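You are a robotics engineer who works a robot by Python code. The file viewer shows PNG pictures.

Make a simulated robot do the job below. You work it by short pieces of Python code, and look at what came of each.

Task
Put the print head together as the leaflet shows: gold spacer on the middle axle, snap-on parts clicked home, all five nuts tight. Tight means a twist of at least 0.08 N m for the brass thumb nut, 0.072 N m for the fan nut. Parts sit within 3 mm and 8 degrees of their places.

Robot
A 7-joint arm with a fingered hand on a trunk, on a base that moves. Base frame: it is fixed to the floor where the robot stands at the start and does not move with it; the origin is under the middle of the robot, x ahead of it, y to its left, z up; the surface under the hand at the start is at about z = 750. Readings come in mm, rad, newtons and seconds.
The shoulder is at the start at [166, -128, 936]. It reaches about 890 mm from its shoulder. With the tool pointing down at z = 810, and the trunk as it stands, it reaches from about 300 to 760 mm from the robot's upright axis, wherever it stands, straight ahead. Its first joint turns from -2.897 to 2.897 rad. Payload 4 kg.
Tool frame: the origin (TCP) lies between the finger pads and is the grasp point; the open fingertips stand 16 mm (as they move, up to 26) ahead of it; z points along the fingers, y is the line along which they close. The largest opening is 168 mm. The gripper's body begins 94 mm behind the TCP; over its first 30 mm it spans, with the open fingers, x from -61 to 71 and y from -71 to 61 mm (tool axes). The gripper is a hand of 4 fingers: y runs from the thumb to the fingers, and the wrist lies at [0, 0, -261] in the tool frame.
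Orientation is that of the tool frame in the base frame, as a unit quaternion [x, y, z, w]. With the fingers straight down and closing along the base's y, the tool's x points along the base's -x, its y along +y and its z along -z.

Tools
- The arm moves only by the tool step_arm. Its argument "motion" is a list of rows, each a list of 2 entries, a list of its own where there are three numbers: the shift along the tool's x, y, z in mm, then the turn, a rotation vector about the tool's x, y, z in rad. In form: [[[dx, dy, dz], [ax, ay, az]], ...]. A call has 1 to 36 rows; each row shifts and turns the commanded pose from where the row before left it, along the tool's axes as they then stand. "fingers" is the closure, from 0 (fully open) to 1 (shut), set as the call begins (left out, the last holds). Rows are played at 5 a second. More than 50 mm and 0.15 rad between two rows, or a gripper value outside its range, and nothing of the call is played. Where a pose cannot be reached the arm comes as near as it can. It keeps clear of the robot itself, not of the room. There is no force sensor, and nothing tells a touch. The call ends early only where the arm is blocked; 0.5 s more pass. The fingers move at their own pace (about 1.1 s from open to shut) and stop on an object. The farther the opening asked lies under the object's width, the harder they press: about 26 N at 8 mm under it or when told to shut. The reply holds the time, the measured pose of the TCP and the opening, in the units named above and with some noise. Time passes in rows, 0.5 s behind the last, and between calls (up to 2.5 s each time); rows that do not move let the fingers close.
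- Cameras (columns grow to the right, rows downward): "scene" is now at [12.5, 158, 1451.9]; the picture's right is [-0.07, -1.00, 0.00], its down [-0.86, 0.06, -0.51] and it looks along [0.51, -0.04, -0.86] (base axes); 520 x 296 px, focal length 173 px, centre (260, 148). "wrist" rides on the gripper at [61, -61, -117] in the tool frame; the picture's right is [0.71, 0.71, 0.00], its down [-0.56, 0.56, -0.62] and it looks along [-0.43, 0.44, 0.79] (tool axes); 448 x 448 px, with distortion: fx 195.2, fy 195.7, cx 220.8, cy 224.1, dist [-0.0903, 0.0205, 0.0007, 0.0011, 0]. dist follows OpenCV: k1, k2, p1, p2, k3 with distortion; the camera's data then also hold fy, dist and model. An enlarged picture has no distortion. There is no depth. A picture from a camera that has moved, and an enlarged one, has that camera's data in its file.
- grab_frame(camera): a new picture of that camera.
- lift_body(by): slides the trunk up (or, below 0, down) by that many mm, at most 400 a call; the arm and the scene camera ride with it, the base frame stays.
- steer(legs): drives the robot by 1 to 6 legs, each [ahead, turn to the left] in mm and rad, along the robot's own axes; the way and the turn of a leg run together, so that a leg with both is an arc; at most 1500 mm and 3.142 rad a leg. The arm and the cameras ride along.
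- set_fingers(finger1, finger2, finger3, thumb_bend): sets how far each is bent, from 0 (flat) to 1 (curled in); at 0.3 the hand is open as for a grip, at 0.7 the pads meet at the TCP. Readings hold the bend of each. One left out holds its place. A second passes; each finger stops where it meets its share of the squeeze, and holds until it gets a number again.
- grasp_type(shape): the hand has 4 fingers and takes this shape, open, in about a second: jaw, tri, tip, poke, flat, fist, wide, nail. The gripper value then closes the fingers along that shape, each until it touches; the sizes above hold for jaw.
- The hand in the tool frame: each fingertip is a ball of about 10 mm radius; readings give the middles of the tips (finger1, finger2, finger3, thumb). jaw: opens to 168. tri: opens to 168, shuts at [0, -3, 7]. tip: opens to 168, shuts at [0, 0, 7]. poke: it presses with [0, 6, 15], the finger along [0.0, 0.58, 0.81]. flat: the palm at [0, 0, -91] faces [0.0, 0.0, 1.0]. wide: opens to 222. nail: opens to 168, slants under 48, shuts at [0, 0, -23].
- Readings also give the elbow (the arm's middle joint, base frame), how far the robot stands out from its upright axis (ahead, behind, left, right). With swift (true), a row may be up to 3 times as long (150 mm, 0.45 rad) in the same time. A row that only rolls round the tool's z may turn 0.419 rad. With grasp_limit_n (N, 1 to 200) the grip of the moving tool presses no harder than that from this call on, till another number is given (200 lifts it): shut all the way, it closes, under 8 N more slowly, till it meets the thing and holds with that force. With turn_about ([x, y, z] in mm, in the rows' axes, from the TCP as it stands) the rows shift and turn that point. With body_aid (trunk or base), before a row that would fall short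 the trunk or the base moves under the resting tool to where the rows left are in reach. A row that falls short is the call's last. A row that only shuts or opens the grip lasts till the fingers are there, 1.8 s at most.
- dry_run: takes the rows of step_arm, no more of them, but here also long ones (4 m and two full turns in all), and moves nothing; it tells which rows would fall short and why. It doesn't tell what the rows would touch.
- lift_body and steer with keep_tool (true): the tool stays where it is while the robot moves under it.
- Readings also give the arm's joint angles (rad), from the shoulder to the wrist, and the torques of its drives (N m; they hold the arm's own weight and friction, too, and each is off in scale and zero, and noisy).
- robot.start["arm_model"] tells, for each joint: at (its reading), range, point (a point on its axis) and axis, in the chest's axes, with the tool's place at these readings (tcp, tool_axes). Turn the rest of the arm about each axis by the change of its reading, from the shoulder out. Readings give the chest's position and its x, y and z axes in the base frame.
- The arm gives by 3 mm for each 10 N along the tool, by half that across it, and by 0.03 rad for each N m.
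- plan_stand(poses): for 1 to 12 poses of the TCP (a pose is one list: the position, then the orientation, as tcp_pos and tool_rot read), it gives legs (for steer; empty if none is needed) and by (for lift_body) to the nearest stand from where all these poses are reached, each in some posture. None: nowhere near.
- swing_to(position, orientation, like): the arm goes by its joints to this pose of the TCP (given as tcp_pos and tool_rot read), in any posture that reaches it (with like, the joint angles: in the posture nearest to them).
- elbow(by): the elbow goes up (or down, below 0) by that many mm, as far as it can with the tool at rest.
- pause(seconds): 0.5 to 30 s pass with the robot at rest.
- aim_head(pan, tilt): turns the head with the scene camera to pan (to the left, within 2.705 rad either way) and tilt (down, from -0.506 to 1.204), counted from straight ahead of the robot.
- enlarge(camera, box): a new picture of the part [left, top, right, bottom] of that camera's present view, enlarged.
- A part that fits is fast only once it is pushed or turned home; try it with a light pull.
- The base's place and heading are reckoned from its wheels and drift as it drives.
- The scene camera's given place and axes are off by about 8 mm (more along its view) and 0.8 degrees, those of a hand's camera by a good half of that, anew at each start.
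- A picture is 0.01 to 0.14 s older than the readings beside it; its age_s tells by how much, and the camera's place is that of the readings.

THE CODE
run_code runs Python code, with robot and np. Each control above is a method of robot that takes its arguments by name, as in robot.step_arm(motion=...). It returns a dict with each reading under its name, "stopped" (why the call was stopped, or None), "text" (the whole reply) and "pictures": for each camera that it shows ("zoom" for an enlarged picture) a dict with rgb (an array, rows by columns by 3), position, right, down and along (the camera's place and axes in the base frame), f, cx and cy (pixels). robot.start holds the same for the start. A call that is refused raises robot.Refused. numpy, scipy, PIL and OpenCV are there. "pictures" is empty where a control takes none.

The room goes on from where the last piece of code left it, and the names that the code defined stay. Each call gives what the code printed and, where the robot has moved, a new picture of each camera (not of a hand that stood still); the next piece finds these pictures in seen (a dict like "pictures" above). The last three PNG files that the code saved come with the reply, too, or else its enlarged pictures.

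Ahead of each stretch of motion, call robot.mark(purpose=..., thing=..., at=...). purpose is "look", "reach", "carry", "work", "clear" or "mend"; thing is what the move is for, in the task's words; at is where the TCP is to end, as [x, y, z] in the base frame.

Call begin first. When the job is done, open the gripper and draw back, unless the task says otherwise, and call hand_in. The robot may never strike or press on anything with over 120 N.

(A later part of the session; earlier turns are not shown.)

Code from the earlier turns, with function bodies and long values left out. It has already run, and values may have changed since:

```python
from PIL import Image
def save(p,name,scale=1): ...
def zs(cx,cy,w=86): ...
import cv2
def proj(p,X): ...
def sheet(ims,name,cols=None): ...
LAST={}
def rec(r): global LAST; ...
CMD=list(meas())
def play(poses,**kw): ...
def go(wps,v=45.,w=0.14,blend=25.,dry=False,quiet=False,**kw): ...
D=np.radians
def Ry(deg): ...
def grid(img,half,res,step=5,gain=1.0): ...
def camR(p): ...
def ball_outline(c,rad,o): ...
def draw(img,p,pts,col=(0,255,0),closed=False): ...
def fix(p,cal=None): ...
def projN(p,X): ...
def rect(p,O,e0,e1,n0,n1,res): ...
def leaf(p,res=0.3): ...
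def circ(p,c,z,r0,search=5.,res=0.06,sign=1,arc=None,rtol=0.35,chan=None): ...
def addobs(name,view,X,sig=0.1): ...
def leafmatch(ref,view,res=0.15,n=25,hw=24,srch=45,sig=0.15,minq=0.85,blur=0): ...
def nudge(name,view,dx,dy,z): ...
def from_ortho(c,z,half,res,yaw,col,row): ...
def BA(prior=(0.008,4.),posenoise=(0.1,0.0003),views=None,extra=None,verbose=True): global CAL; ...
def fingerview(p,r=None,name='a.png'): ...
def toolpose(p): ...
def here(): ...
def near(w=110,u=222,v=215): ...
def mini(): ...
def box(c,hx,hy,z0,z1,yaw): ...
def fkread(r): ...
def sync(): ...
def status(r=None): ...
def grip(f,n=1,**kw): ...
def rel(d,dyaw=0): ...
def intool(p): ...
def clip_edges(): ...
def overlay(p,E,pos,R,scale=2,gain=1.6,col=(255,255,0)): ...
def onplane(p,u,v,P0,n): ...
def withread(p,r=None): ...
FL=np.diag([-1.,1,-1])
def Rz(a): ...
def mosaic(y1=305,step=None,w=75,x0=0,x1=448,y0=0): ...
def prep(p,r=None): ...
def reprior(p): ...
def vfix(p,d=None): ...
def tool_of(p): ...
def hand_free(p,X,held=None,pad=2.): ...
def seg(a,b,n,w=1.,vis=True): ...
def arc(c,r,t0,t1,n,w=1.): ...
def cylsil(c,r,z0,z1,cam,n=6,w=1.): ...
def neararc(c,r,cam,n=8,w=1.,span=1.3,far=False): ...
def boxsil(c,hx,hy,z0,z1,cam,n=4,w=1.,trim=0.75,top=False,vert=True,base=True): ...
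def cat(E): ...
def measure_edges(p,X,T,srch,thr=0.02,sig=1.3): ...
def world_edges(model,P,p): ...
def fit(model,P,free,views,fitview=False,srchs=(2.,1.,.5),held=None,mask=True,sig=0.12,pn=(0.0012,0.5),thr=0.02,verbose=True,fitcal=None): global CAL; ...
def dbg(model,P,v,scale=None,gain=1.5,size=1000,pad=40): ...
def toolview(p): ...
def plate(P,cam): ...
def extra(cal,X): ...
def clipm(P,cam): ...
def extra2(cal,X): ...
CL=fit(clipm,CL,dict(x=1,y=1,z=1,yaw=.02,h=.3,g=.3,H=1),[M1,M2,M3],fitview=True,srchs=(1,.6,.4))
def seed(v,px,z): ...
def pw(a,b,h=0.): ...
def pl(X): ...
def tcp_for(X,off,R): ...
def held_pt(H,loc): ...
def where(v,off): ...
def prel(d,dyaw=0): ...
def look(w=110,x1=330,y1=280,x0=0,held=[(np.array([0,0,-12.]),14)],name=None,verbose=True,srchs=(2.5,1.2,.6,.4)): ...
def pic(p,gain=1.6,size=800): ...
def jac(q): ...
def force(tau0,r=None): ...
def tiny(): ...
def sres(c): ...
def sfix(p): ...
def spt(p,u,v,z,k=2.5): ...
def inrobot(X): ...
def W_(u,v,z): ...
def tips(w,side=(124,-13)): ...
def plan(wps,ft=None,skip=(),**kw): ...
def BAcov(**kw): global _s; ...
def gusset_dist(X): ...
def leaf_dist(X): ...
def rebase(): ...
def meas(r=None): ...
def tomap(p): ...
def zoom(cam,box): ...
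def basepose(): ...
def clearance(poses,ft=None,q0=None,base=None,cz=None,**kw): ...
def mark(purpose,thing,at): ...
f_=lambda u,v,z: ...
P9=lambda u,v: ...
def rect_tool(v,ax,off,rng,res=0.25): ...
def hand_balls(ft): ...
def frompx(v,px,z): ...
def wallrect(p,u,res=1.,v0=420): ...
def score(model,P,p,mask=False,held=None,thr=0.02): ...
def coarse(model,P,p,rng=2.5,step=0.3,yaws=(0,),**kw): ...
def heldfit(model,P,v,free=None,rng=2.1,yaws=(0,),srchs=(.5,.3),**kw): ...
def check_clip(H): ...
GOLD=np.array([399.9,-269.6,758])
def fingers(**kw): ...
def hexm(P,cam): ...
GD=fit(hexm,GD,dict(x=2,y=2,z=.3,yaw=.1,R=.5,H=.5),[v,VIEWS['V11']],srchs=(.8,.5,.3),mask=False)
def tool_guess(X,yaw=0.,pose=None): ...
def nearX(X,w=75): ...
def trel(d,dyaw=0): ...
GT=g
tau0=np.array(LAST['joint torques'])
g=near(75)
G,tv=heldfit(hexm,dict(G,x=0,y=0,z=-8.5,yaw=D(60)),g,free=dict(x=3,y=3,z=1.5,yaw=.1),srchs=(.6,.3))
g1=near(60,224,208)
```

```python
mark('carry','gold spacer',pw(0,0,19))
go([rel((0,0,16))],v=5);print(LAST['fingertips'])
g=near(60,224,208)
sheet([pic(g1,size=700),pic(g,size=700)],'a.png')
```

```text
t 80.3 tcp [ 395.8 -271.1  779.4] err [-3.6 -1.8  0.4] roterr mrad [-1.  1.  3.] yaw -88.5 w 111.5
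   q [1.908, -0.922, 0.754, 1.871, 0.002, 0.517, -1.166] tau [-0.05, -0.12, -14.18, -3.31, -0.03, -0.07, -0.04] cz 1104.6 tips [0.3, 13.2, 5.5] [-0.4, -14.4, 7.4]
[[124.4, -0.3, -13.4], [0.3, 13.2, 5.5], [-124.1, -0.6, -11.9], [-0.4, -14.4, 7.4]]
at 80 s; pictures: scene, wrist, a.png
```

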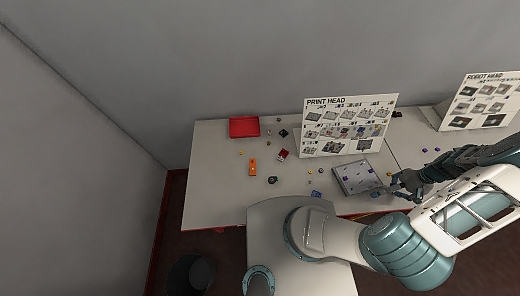

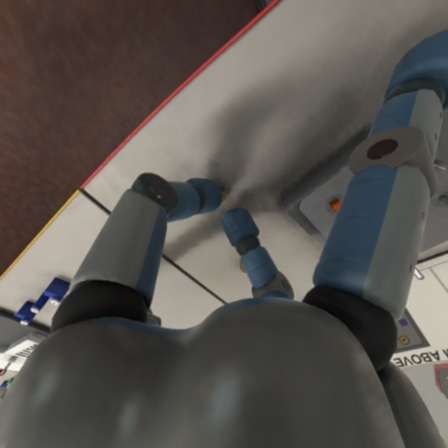

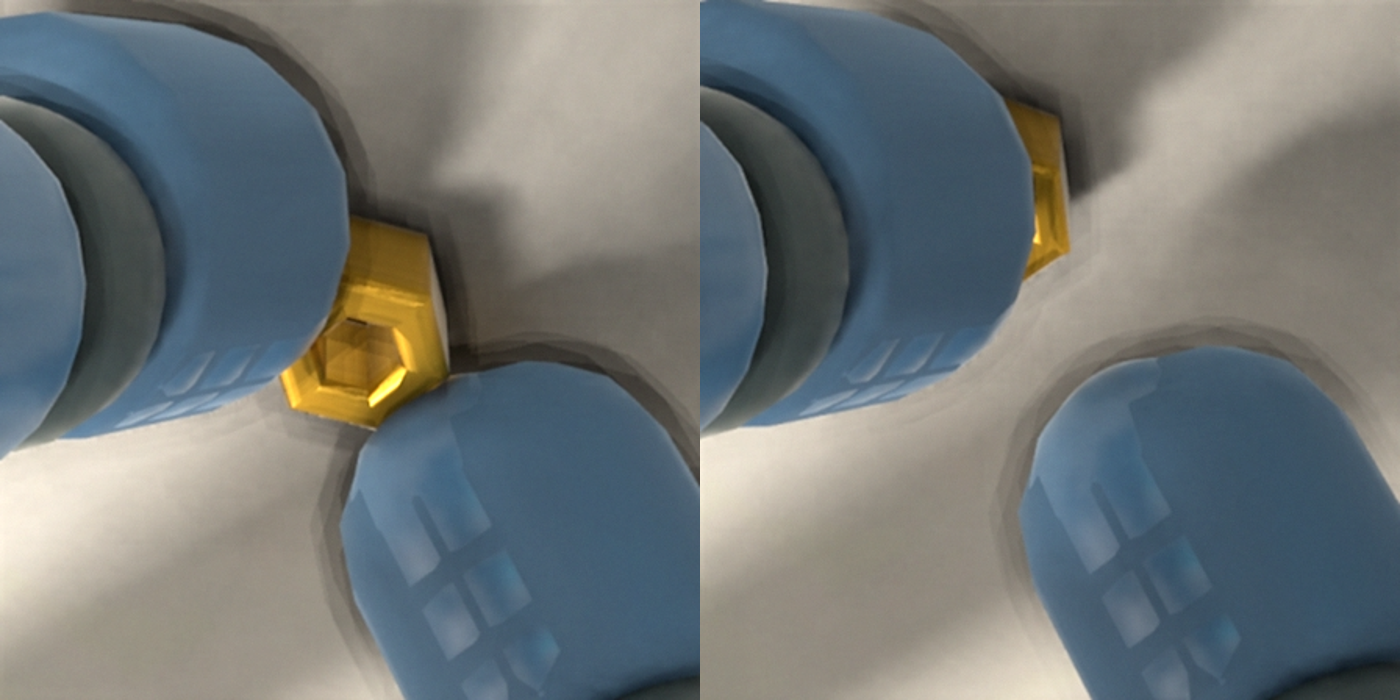

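```python
mark('mend','gold spacer',GOLD+[0,0,9])
fingers(finger2=0.64,thumb_bend=0.64)
g=near(75);G,tv=heldfit(hexm,dict(G,x=-3,y=-4,z=-21.5,yaw=D(60)),g,free=dict(x=3,y=3,z=.5,yaw=.1),srchs=(.6,.3),yaws=(-10,-5,0,5,10),rng=2.7)
sheet([pic(g,size=600),dbg(hexm,G,tv,size=500)],'b.png')
```

```text
t 81.5 bend [0.04, 0.64, 0.04, 0.64] tips [[124.4, -0.3, -13.4], [0.4, 22.3, 6.5], [-124.1, -0.6, -11.9], [-0.4, -22.5, 6.4]] w 113.1 shape fingers
  view 0 edges 31/46 inl 27 mad 0.041
   x=-0.54(0.17) y=-5.06(0.17) z=-21.77(0.41) yaw=53.50(1.22)
at 82 s; pictures: scene, wrist, b.png
```

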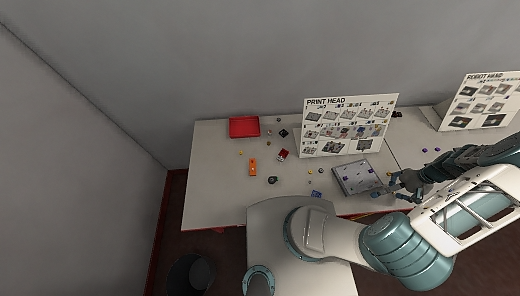

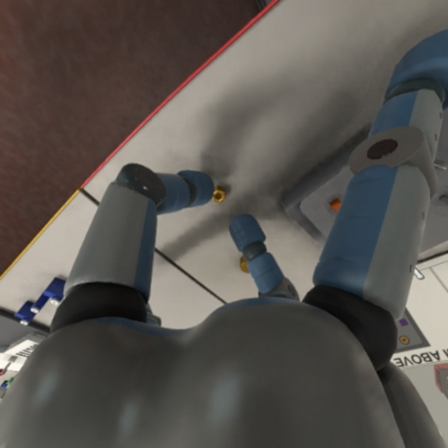

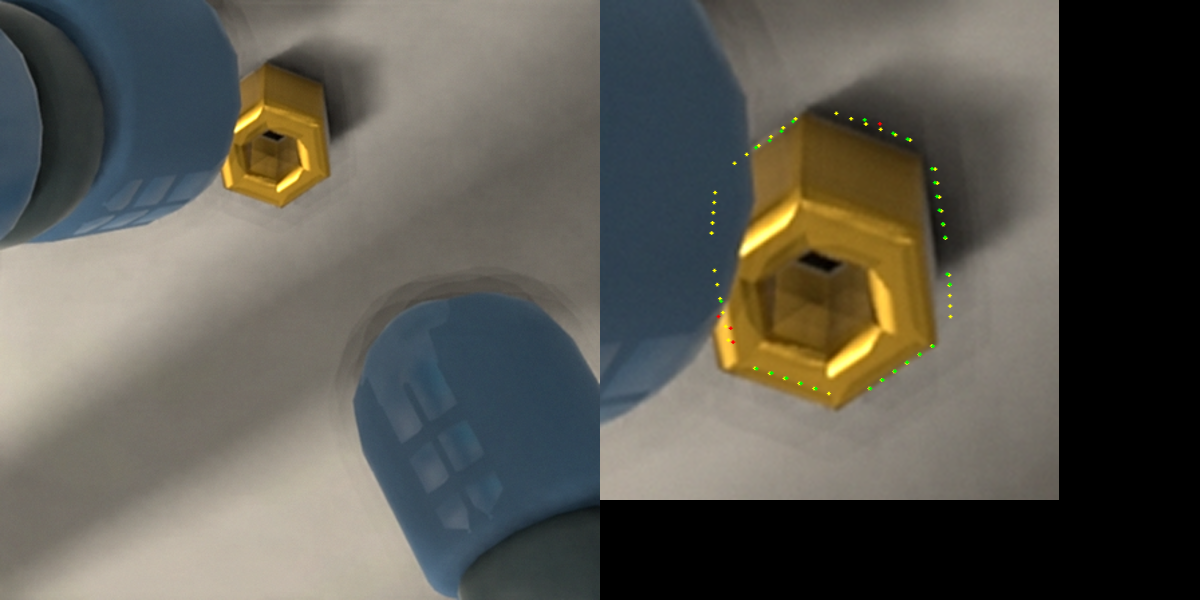

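```python
def hexm2(P,cam):
    E=hexm(P,cam);R=P['Ri'];k=np.arange(7)*np.pi/3;C=np.stack([R*np.cos(k),R*np.sin(k)],1)
    return E
G,tv=heldfit(hexm,dict(G,x=-0.5,y=-6.0,z=-21.5,yaw=D(55)),g,free=dict(x=3,y=3,z=.5,yaw=.1),srchs=(.4,.3),rng=0)
tau0=np.array(LAST['joint torques'])
go([trel((G['x'],G['y'],-2),-5),trel((G['x'],G['y'],G['z']+9.6),-5)],v=4,w=.06,blend=1);print('F',force(tau0))
g=near(75);G,tv=heldfit(hexm,dict(G,x=0,y=0,z=-9.7,yaw=D(60)),g,free=dict(x=3,y=3,z=1,yaw=.1),srchs=(.6,.3))
sheet([pic(g,size=600),dbg(hexm,G,tv,size=500)],'b.png')
```

```text
view 0 edges 31/46 inl 27 mad 0.052
   x=-0.45(0.17) y=-6.06(0.19) z=-21.42(0.43) yaw=52.40(1.14)
t 82.9 tcp [ 390.7 -269.2  768.2] err [-2.7 -0.2  1. ] roterr mrad [1. 1. 6.] yaw -93.4 w 113.1
   q [1.906, -0.904, 0.784, 1.876, 0.002, 0.483, -1.096] tau [0.39, -0.53, -14.41, -2.92, 0.06, -0.14, -0.06] cz 1104.6 tips [0.4, 22.3, 6.5] [-0.4, -22.5, 6.4]
F [-0.377 -0.158 -0.982]
  view 0 edges 46/46 inl 46 mad 0.060
   x=0.56(0.19) y=0.71(0.19) z=-9.07(0.42) yaw=56.26(0.83)
at 83 s; pictures: scene, wrist, b.png
```

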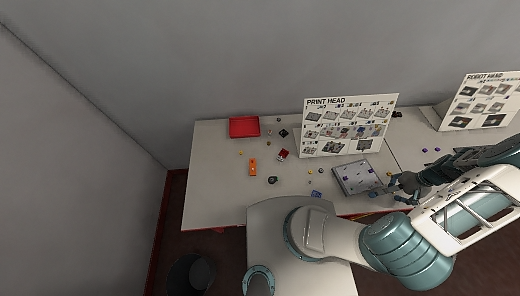

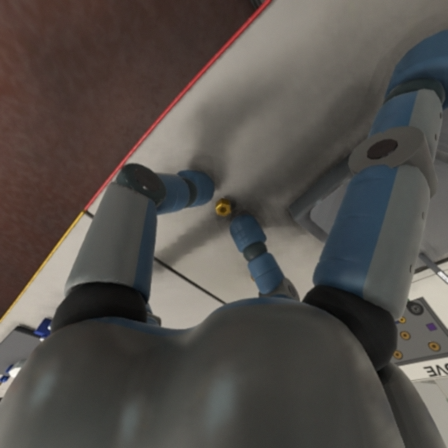

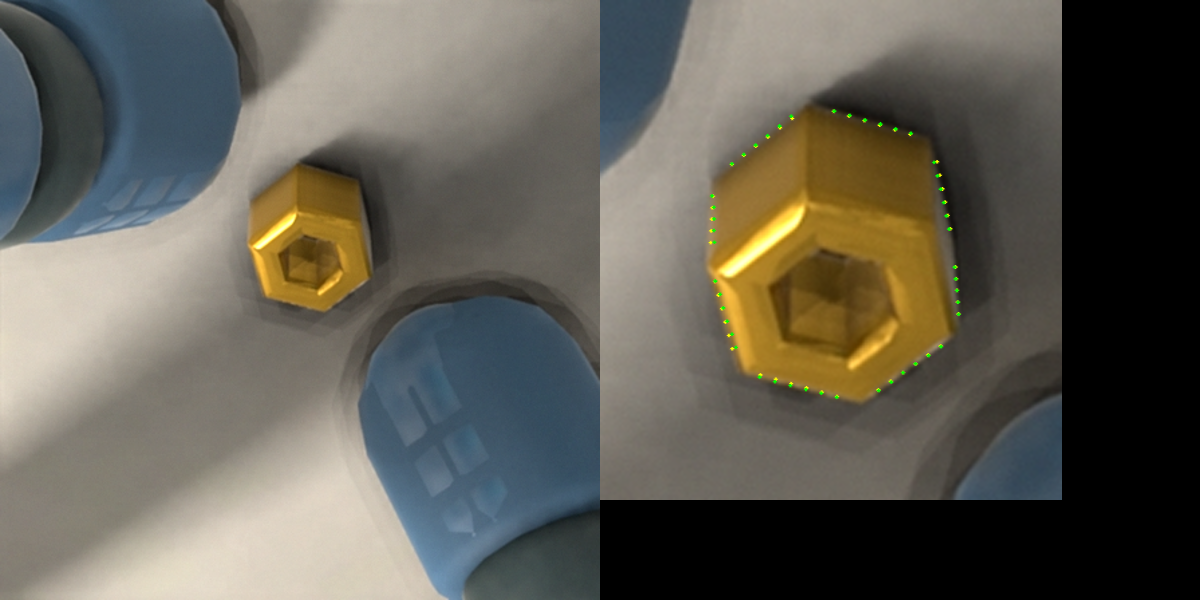

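```python
fingers(finger2=0.703,thumb_bend=0.703);print('F',force(tau0))
g1=near(60,224,208);pic(g1).save('a.png')
```

```text
t 84.2 bend [0.04, 0.67, 0.04, 0.7] tips [[124.4, -0.3, -13.4], [0.3, 16.3, 6.5], [-124.1, -0.6, -11.9], [-0.2, -10.9, 8.3]] w 111.8 shape fingers
F [ 0.986  0.18  -3.52 ]
at 84 s; pictures: scene, wrist, a.png
```

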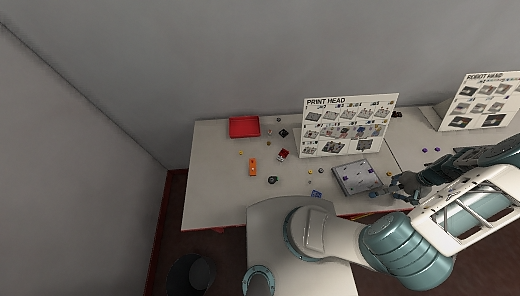

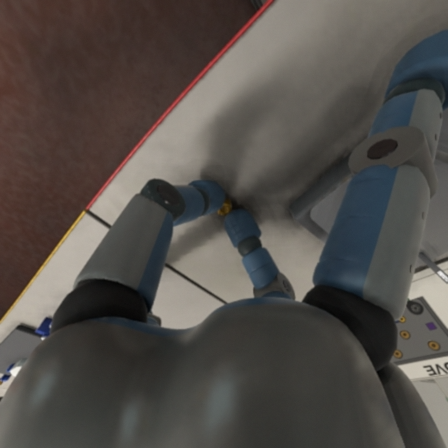

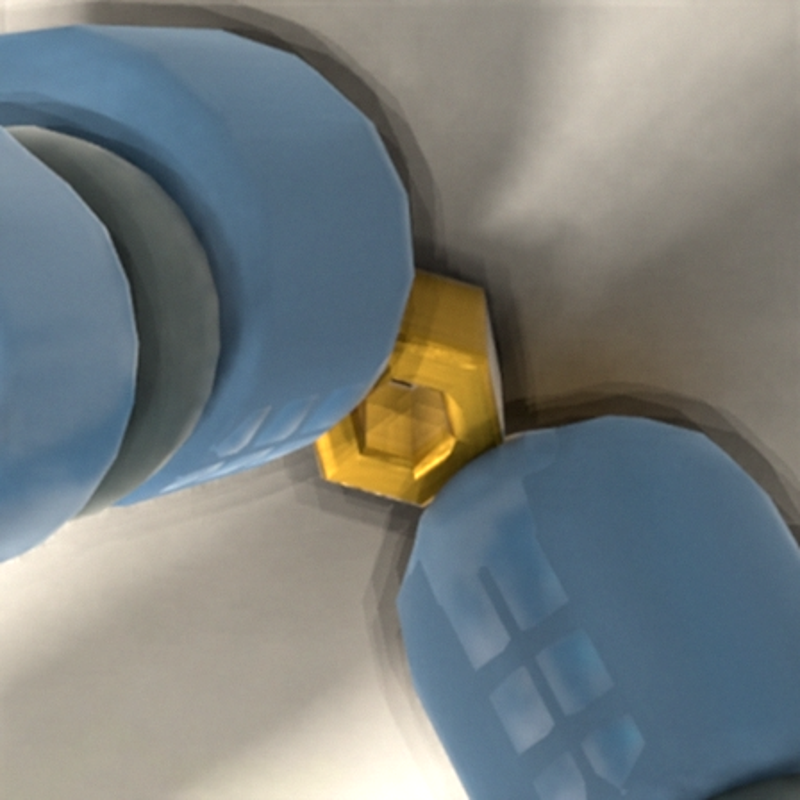

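```python
r=rec(robot.pause(seconds=1));print(r['time_s'],r['bend'],r['fingertips']);print('F',force(tau0))
g2=near(60,224,208);sheet([pic(g1,size=700),pic(g2,size=700)],'a.png')
```

```text
85.2 [0.04, 0.66, 0.04, 0.7] [[124.4, -0.3, -13.4], [0.1, 15.9, 9.0], [-124.1, -0.6, -11.9], [-0.4, -10.0, 7.5]]
F [-1.089  0.214 -4.628]
at 85 s; pictures: scene, wrist, a.png
```

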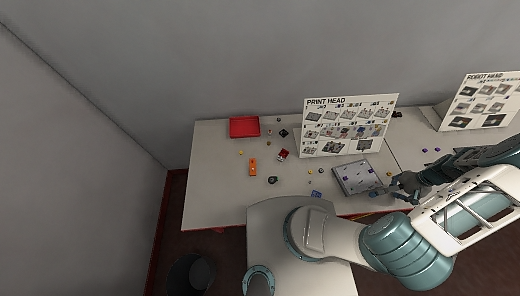

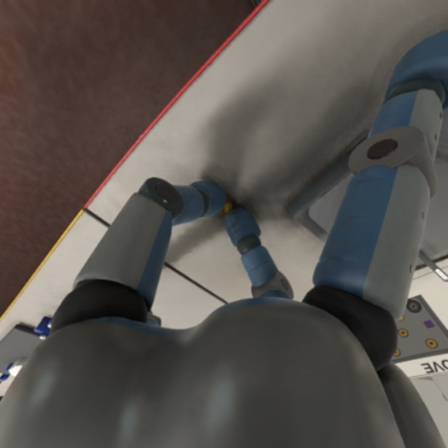

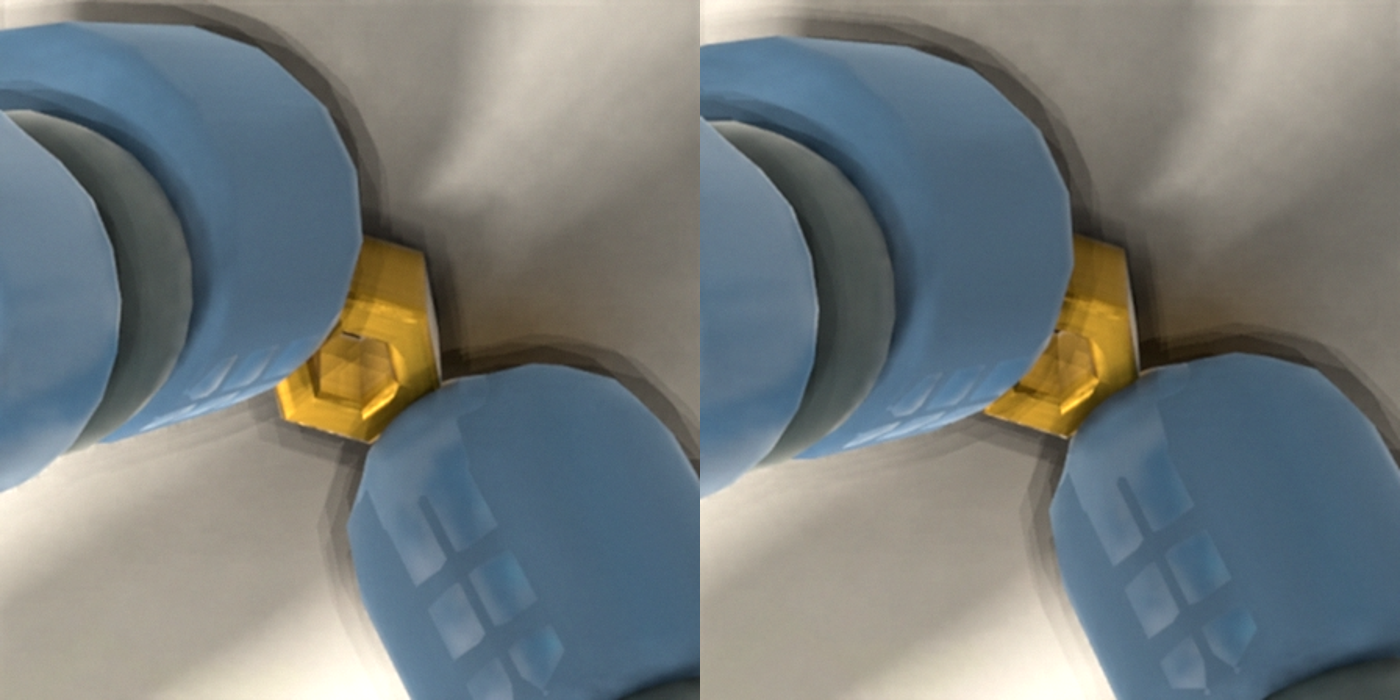

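```python
r=play([rel((0,0,0.8))]+[rel((0,0,1.6))]*6);status();print(LAST['bend'],'F',force(tau0))
g3=near(60,224,208);sheet([pic(g2,size=700),pic(g3,size=700)],'a.png')
```

```text
t 87.2 tcp [ 392.7 -270.6  771.2] err [-0.7 -1.6  2.4] roterr mrad [ 1. -1.  7.] yaw -93.3 w 111.1
   q [1.904, -0.904, 0.775, 1.878, 0.0, 0.489, -1.096] tau [0.71, -0.05, -12.93, -2.69, 0.22, 0.0, -0.05] cz 1104.6 tips [-0.4, 14.5, 9.9] [0.4, -11.1, 6.7]
[0.04, 0.66, 0.04, 0.69] F [-1.043 -0.108 -3.838]
at 87 s; pictures: scene, wrist, a.png
```

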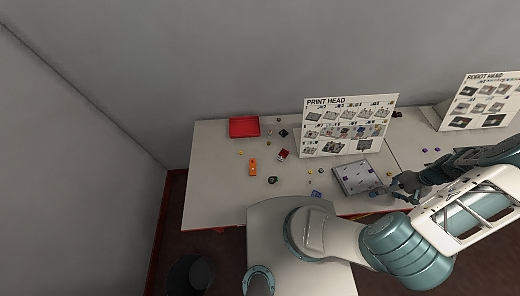

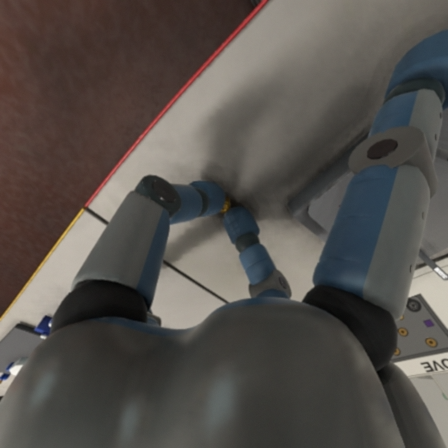

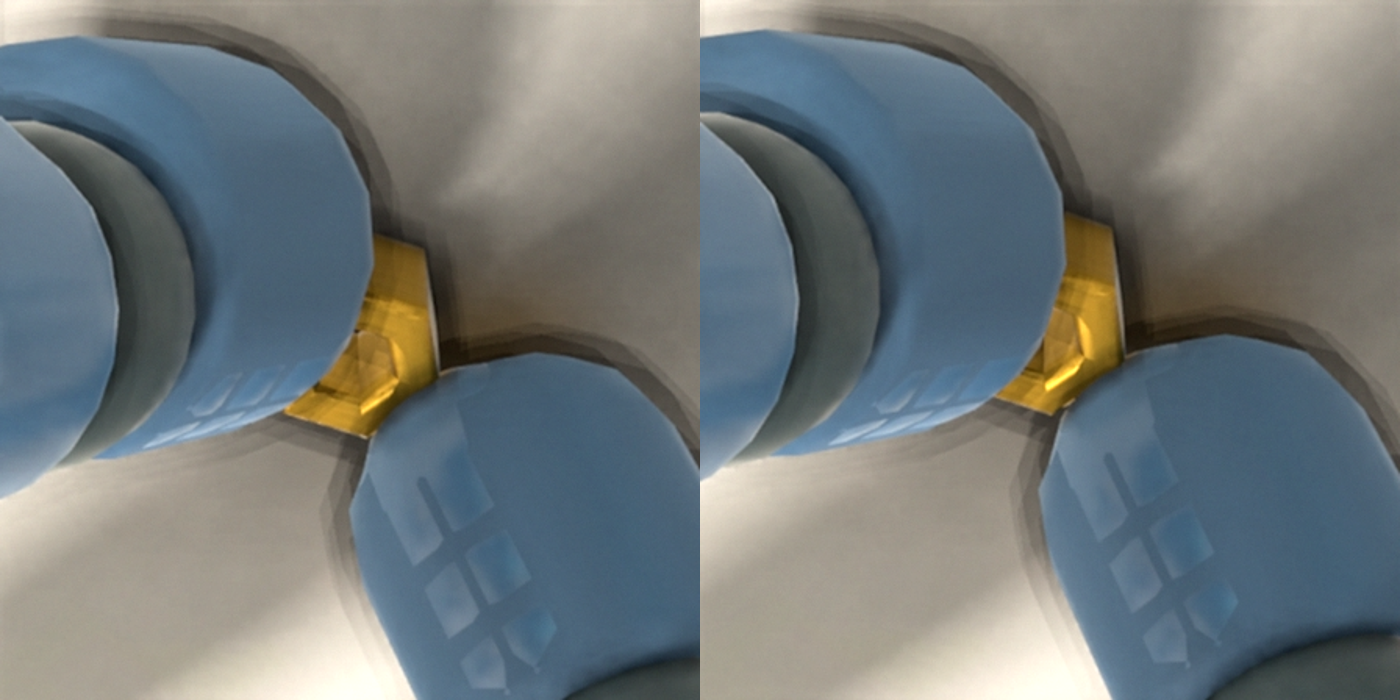

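```python
mark('carry','gold spacer',pw(0,0,19))
r=play([rel((0,0,1.3)),rel((0,0,2.6)),rel((0,0,4))]);status();print(LAST['bend'],'F',force(tau0))
g4=near(60,224,208);sheet([pic(g3,size=700),pic(g4,size=700)],'a.png')
```

```text
t 88.3 tcp [ 391. -272.  773.] err [-2.4 -3.   0.2] roterr mrad [0. 3. 6.] yaw -93.4 w 111.1
   q [1.904, -0.902, 0.766, 1.88, 0.002, 0.494, -1.098] tau [0.4, -0.41, -14.45, -3.15, 0.03, 0.02, -0.03] cz 1104.6 tips [0.4, 12.9, 10.6] [-0.1, -10.2, 6.0]
[0.04, 0.67, 0.04, 0.69] F [-0.5    0.287  0.085]
at 88 s; pictures: scene, wrist, a.png
```

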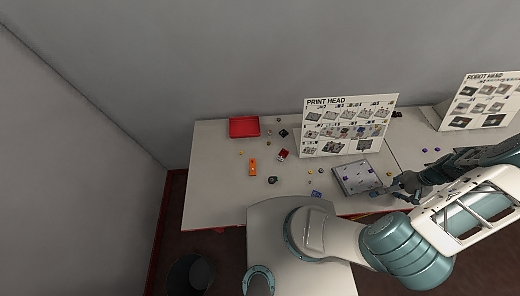

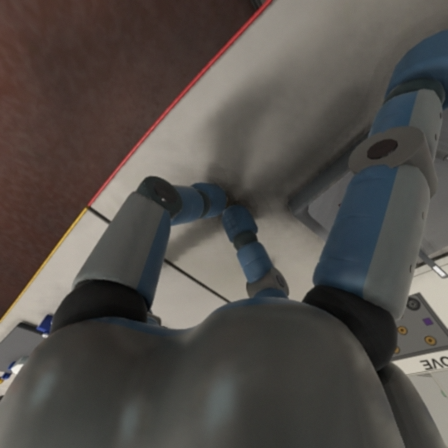

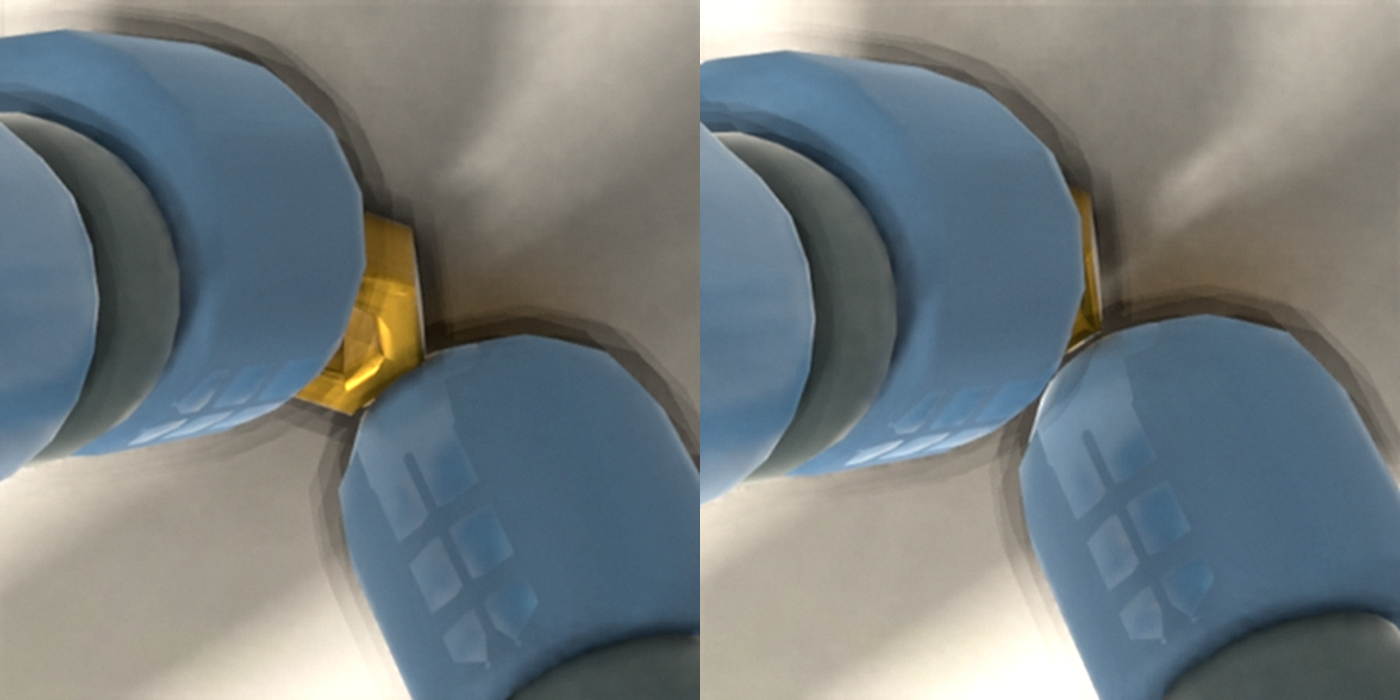

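```python
S_=sfix(tomap(seen['scene']));u=proj(S_,meas()[0]+[0,0,-10])
ss=[zs(u[0],u[1],30) for _ in range(4)];a=dict(ss[0]);a['rgb']=np.mean([x['rgb'] for x in ss],0).astype(np.uint8);pic(a,size=1300,gain=1.5).save('b.png')
g=near(90,222,210);tv=toolview(g)
img=cv2.resize(np.clip(g['rgb']*1.6,0,255).astype(np.uint8),None,fx=2.5,fy=2.5,interpolation=cv2.INTER_CUBIC);T5=dict(tv,f=tv['f']*2.5,cx=tv['cx']*2.5+.75,cy=tv['cy']*2.5+.75)
print(robot.dry_run(motion=[[[0,0,0],[0,0,0]]])['text'])
for f in LAST['fingertips']: draw(img,T5,ball_outline(FL@np.array(f),10,T5['position']))
for z in(-13.3,-21.3): draw(img,T5,[(0.5+6.42*np.cos(t),-2.4+6.42*np.sin(t),z) for t in D(56+60*np.arange(7))],(255,0,0))
Image.fromarray(img).save('a.png')
```

```text
every row is in reach
fingertips at the last pose, as now bent (base frame): [[399.0, -147.0, 787.0], [404.0, -271.0, 763.0], [383.0, -394.0, 787.0], [381.0, -270.0, 768.0]]
at 88 s; pictures: scene, wrist, b.png, a.png
```

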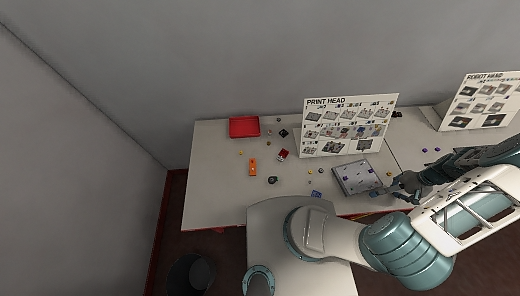

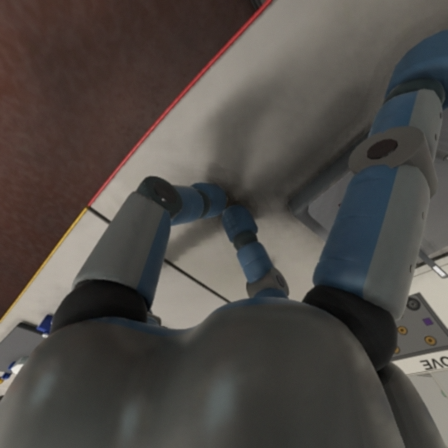

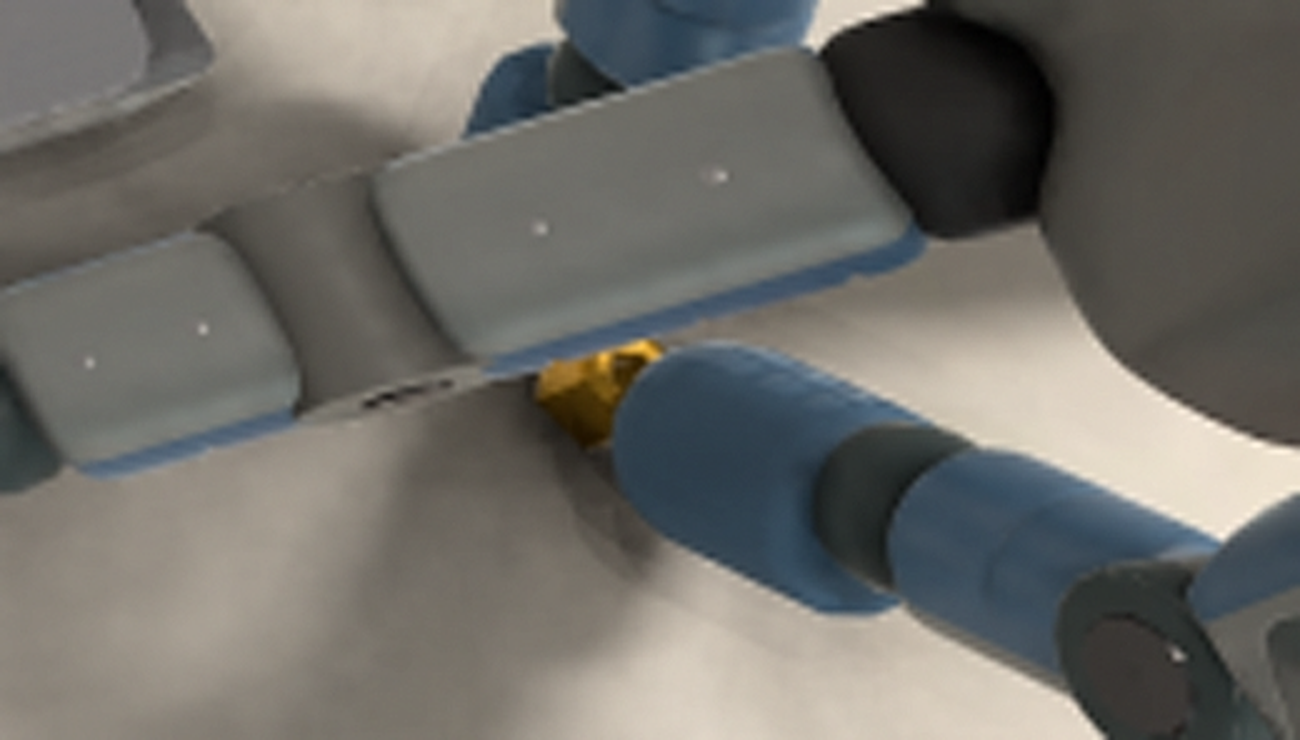

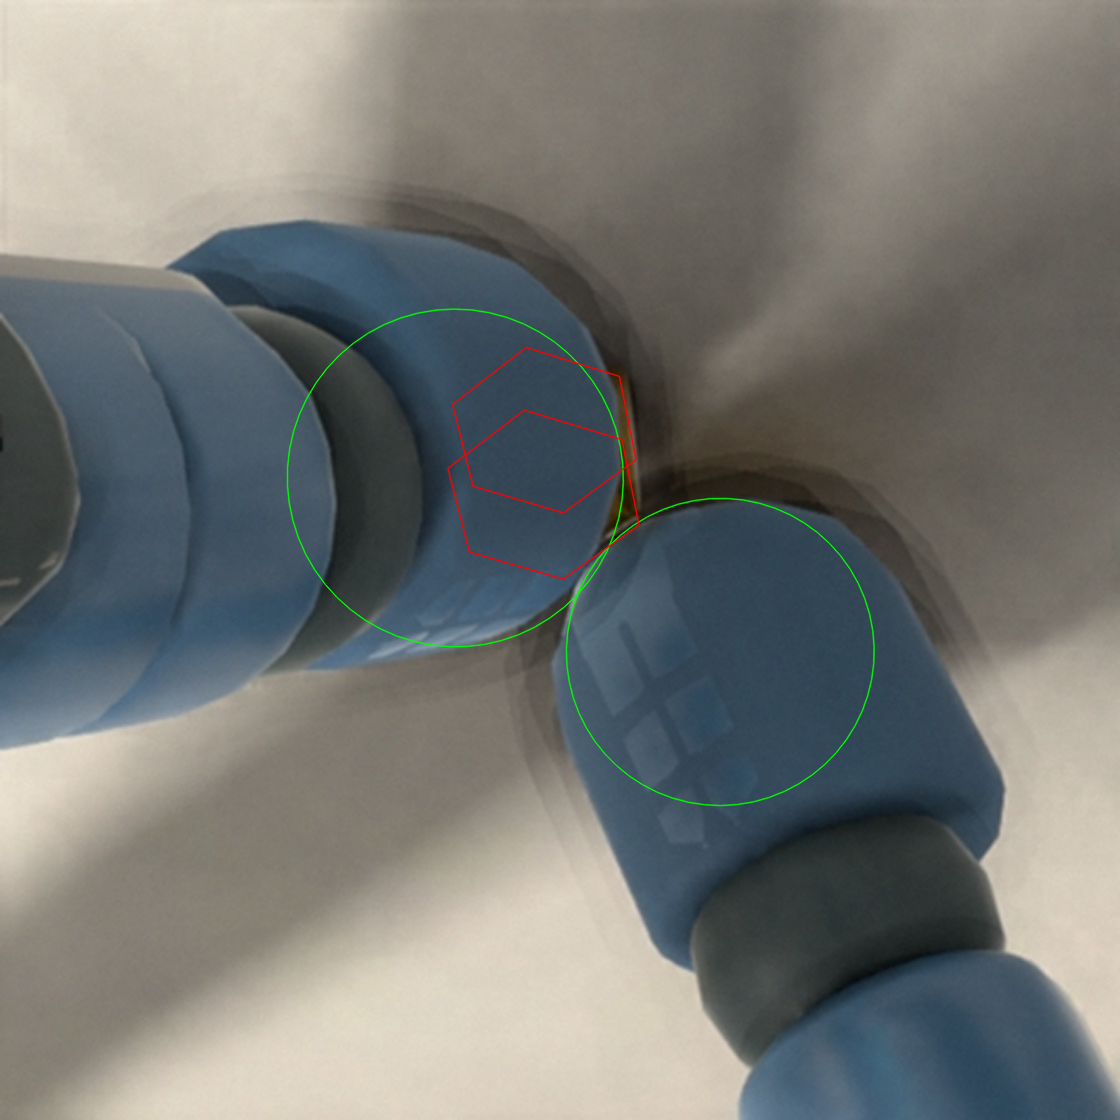

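```python
import inspect
print(robot.start['text'][:3000] if 'text' in robot.start else robot.start.keys())
r=robot.grab_frame(camera='wrist');save(r['pictures']['wrist'],'a.png',2)
p=near(130);pic(p,size=900).save('b.png')
q=sfix(robot.grab_frame(camera='scene')['pictures']['scene']);print(proj(q,np.array([391,-271,800.])))
```

```text
time_s: 0.0
tcp_pos: [377.9, -66.1, 1010.2]
tool_rot: [0.0, 1.0, -0.001, -0.001]
grip_width: 167.8
shape: jaw
bend: [0.3, 0.3, 0.3, 0.3]
fingertips: [[93.2, 0.8, 7.3], [-0.1, 92.4, 7.3], [-93.3, 0.4, 7.1], [0.1, -92.7, 7.5]]
joint angles: [0.881, -1.169, -0.394, 2.091, 0.007, 1.443, -1.292]
joint torques: [0.29, -0.38, -3.38, -5.77, -0.06, -0.08, 0.0]
elbow: [99.7, -144.1, 1272.5]
trunk travel left (down, up): [-500.0, 90.0]
robot x, y, heading: [-1.1, 3.1, 0.004]
stands out: [483.0, 255.0, 267.0, 267.0]
chest position: [0.1, -0.1, 1016.6]
chest axes: [[1.0, 0.0, 0.0], [0.0, 1.0, 0.0], [0.0, 0.0, 1.0]]
head pan, tilt: [-0.07, 1.037]
[400.073 190.12 ]
at 88 s; pictures: a.png, b.png
```

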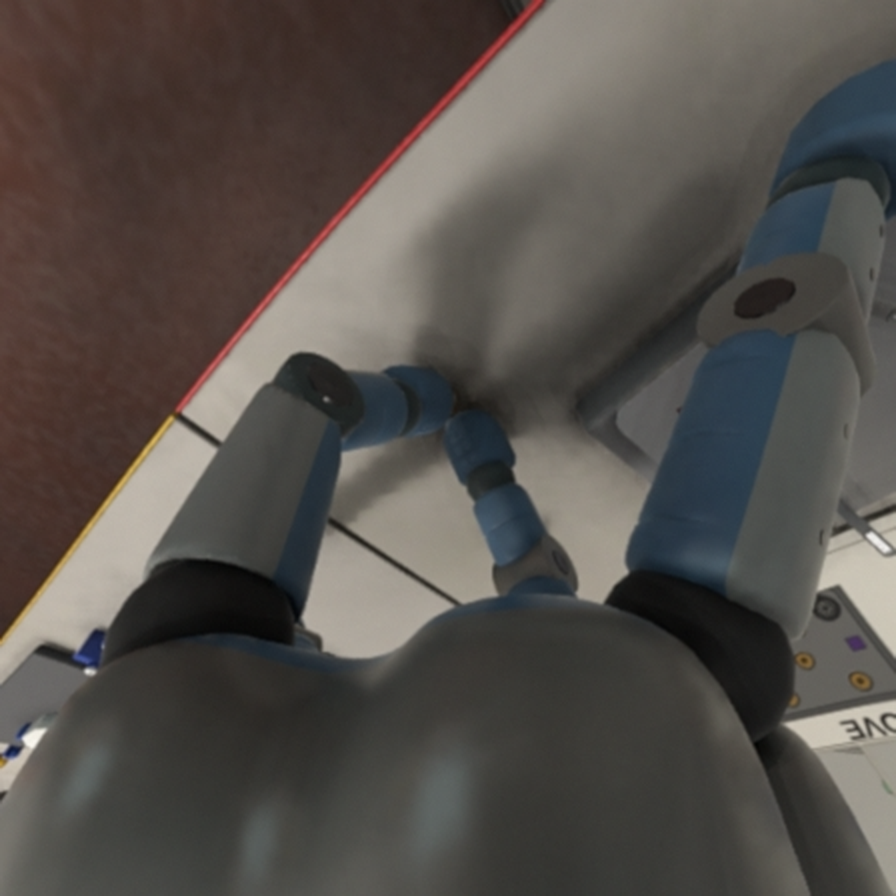

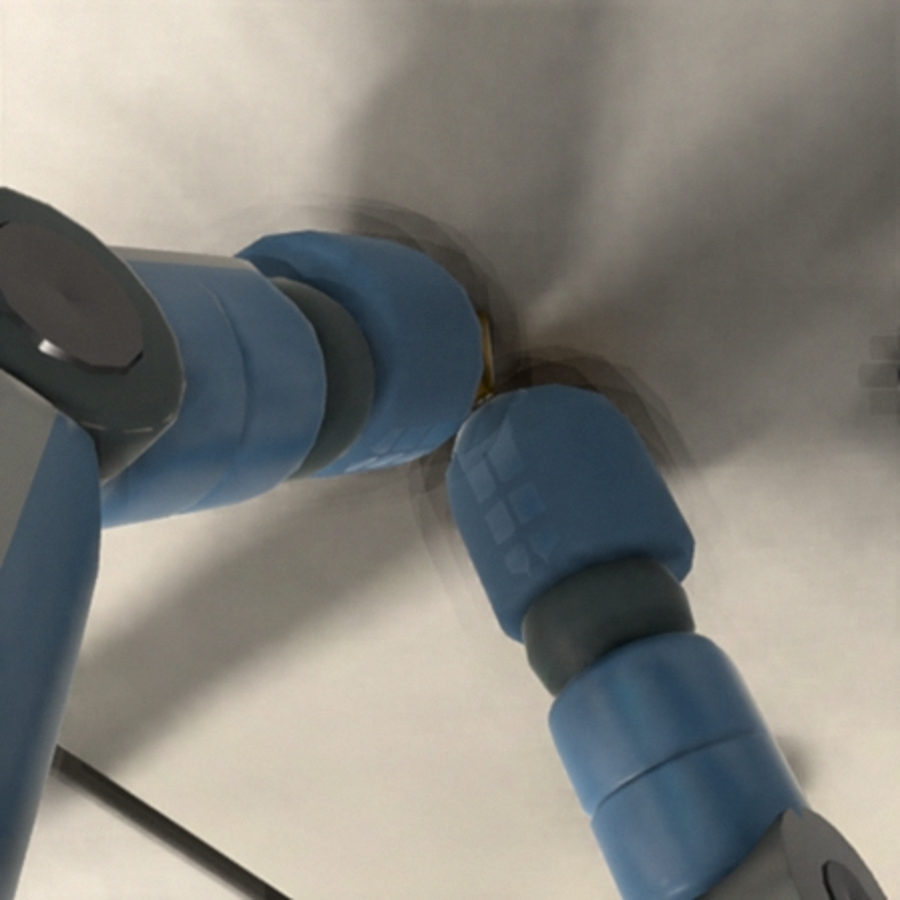

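```python
sheet([pic(x,size=560) for x in (GT,g1,g2,g3,g4,T5)],'a.png',3)
for x in (GT,g1,g2,g3,g4,T5): print([k for k in x], x['f'])
```

```text
['position', 'right', 'down', 'along', 'f', 'cx', 'cy', 'age_s', 'rgb', 'given'] 2766.9
['position', 'right', 'down', 'along', 'f', 'cx', 'cy', 'age_s', 'rgb', 'given'] 1447.5
['position', 'right', 'down', 'along', 'f', 'cx', 'cy', 'age_s', 'rgb', 'given'] 1447.5
['position', 'right', 'down', 'along', 'f', 'cx', 'cy', 'age_s', 'rgb', 'given'] 1447.5
['position', 'right', 'down', 'along', 'f', 'cx', 'cy', 'age_s', 'rgb', 'given'] 1447.5
['position', 'right', 'down', 'along', 'f', 'cx', 'cy', 'age_s', 'rgb', 'given', 'tool'] 2397.0
at 88 s; pictures: a.png
```

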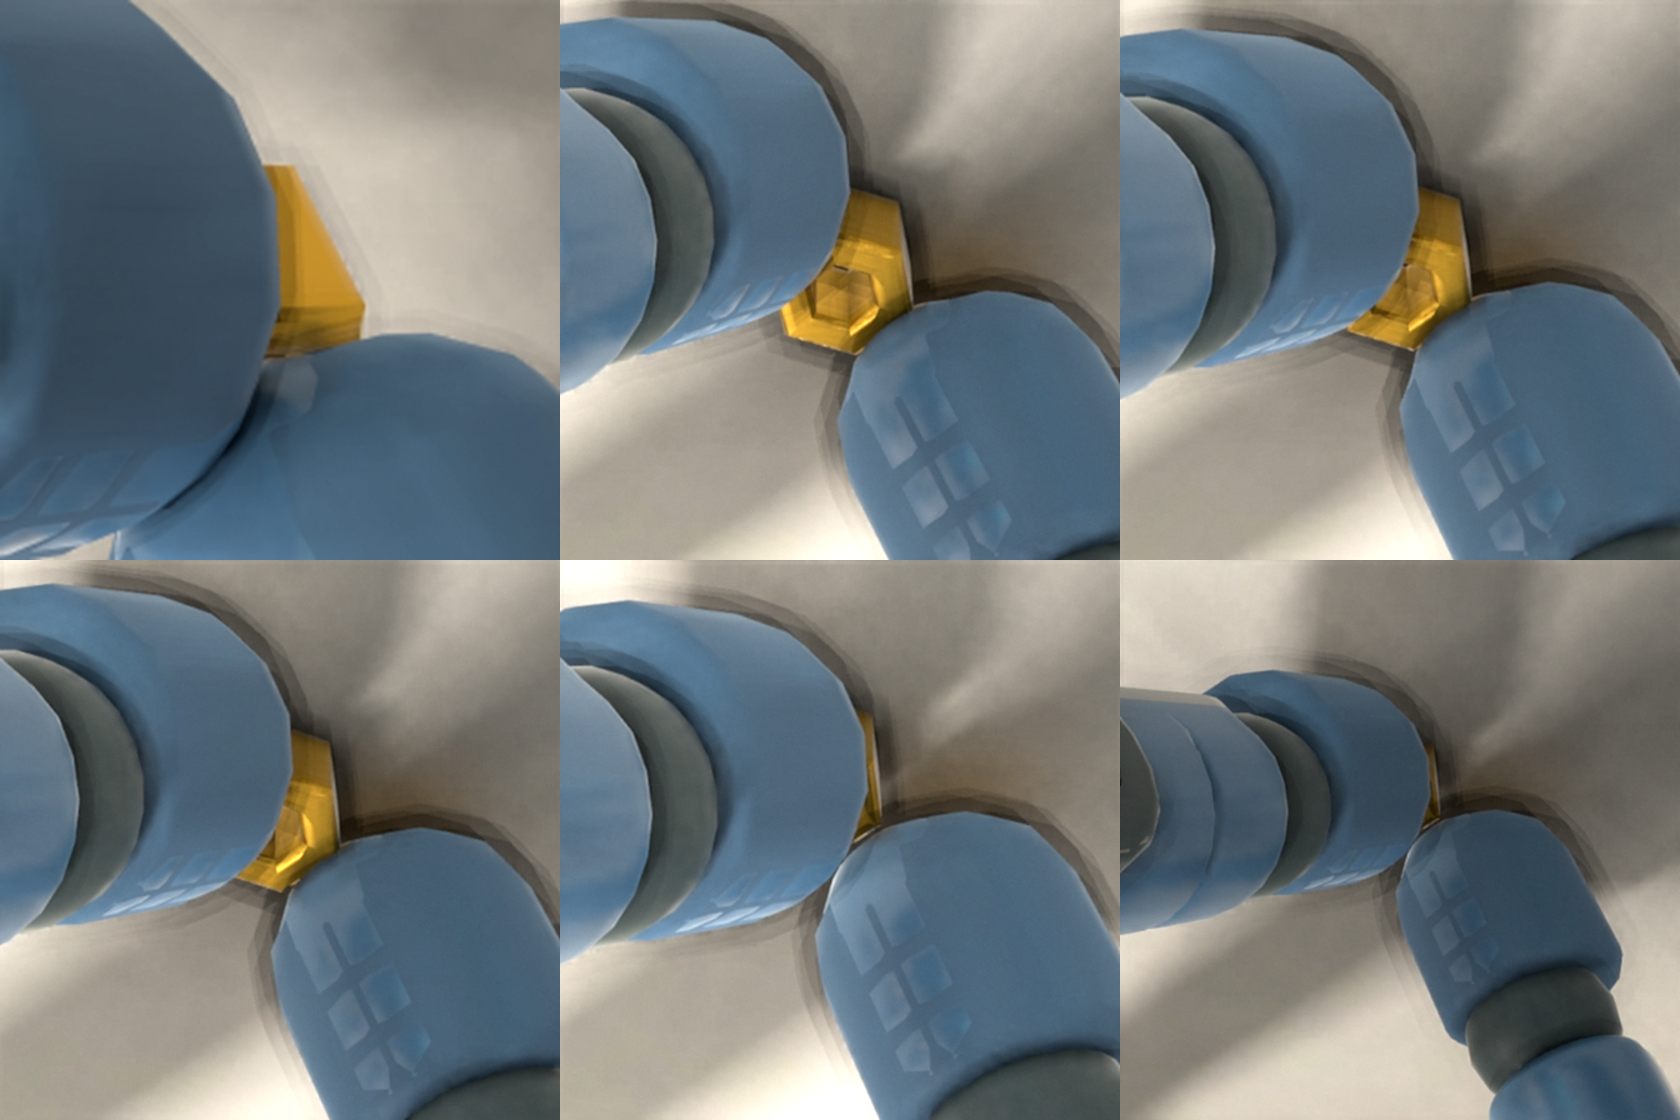

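```python
import dis
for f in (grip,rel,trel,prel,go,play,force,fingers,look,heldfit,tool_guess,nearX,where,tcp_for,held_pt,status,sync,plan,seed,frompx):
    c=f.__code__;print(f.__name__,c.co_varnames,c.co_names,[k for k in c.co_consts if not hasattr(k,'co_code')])
print(CMD,CL,G,GD)
```

```text
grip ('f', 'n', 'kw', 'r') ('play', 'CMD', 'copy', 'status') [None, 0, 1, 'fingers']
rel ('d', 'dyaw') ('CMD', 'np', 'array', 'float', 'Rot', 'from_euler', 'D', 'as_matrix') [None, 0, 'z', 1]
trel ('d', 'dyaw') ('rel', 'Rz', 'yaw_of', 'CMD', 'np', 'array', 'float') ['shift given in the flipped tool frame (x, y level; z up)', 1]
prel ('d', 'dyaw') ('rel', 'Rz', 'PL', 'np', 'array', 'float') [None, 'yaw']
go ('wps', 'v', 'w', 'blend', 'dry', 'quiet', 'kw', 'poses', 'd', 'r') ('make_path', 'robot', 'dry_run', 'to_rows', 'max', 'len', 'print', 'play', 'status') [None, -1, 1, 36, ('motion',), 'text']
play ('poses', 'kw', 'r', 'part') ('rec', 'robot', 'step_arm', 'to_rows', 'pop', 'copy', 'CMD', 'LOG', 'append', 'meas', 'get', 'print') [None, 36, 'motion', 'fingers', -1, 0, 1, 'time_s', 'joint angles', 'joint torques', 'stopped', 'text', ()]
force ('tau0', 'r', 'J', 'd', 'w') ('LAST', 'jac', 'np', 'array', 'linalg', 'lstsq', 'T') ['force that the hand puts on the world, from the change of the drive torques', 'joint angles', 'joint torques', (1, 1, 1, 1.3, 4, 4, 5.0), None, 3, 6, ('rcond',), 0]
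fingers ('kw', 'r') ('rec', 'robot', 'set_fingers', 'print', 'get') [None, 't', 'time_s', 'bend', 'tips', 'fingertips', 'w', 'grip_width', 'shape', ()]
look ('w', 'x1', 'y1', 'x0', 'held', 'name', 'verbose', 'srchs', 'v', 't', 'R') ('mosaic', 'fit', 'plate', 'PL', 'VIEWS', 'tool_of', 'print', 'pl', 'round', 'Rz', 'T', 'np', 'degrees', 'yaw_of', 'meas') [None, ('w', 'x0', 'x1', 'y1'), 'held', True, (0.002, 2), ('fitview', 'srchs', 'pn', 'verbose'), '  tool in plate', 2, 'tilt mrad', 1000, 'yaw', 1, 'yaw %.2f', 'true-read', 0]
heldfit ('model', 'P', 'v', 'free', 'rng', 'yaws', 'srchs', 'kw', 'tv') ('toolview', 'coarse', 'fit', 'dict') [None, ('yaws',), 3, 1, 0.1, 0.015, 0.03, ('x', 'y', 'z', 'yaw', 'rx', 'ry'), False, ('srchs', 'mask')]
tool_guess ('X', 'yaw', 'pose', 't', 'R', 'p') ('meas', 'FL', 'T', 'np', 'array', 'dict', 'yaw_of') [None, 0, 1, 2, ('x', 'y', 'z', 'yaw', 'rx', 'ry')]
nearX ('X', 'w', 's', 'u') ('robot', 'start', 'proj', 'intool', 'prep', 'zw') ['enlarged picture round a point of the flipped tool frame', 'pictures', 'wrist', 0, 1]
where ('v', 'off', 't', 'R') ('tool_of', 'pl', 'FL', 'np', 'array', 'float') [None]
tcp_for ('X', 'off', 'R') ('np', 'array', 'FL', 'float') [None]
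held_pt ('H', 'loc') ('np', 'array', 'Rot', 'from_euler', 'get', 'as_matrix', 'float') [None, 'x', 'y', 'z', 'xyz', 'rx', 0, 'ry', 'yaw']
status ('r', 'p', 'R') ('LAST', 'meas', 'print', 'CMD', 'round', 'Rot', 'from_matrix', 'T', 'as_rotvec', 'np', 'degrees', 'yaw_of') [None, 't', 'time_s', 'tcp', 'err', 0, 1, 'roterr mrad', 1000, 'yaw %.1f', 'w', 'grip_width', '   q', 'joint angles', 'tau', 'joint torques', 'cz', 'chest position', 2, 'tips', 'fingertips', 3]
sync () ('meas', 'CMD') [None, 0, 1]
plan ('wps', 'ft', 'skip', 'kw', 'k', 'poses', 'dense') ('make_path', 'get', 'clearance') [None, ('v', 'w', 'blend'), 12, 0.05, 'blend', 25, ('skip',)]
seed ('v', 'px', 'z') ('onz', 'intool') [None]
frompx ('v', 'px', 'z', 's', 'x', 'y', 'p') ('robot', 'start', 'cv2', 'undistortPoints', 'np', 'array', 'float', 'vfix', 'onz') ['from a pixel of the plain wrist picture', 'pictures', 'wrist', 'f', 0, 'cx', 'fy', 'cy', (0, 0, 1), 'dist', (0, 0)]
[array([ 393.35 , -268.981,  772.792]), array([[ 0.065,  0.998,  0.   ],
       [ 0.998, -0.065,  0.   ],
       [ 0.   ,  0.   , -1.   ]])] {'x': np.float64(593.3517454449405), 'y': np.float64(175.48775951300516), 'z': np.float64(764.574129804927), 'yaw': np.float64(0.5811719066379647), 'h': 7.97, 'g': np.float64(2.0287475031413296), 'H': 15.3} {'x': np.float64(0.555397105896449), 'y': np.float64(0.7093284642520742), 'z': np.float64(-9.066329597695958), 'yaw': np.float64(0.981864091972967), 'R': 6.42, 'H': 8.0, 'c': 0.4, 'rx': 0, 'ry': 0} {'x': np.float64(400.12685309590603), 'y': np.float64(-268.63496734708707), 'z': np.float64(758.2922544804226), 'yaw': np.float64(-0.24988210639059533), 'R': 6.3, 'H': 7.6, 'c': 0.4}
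at 88 s; pictures: none, as the robot has not moved
```

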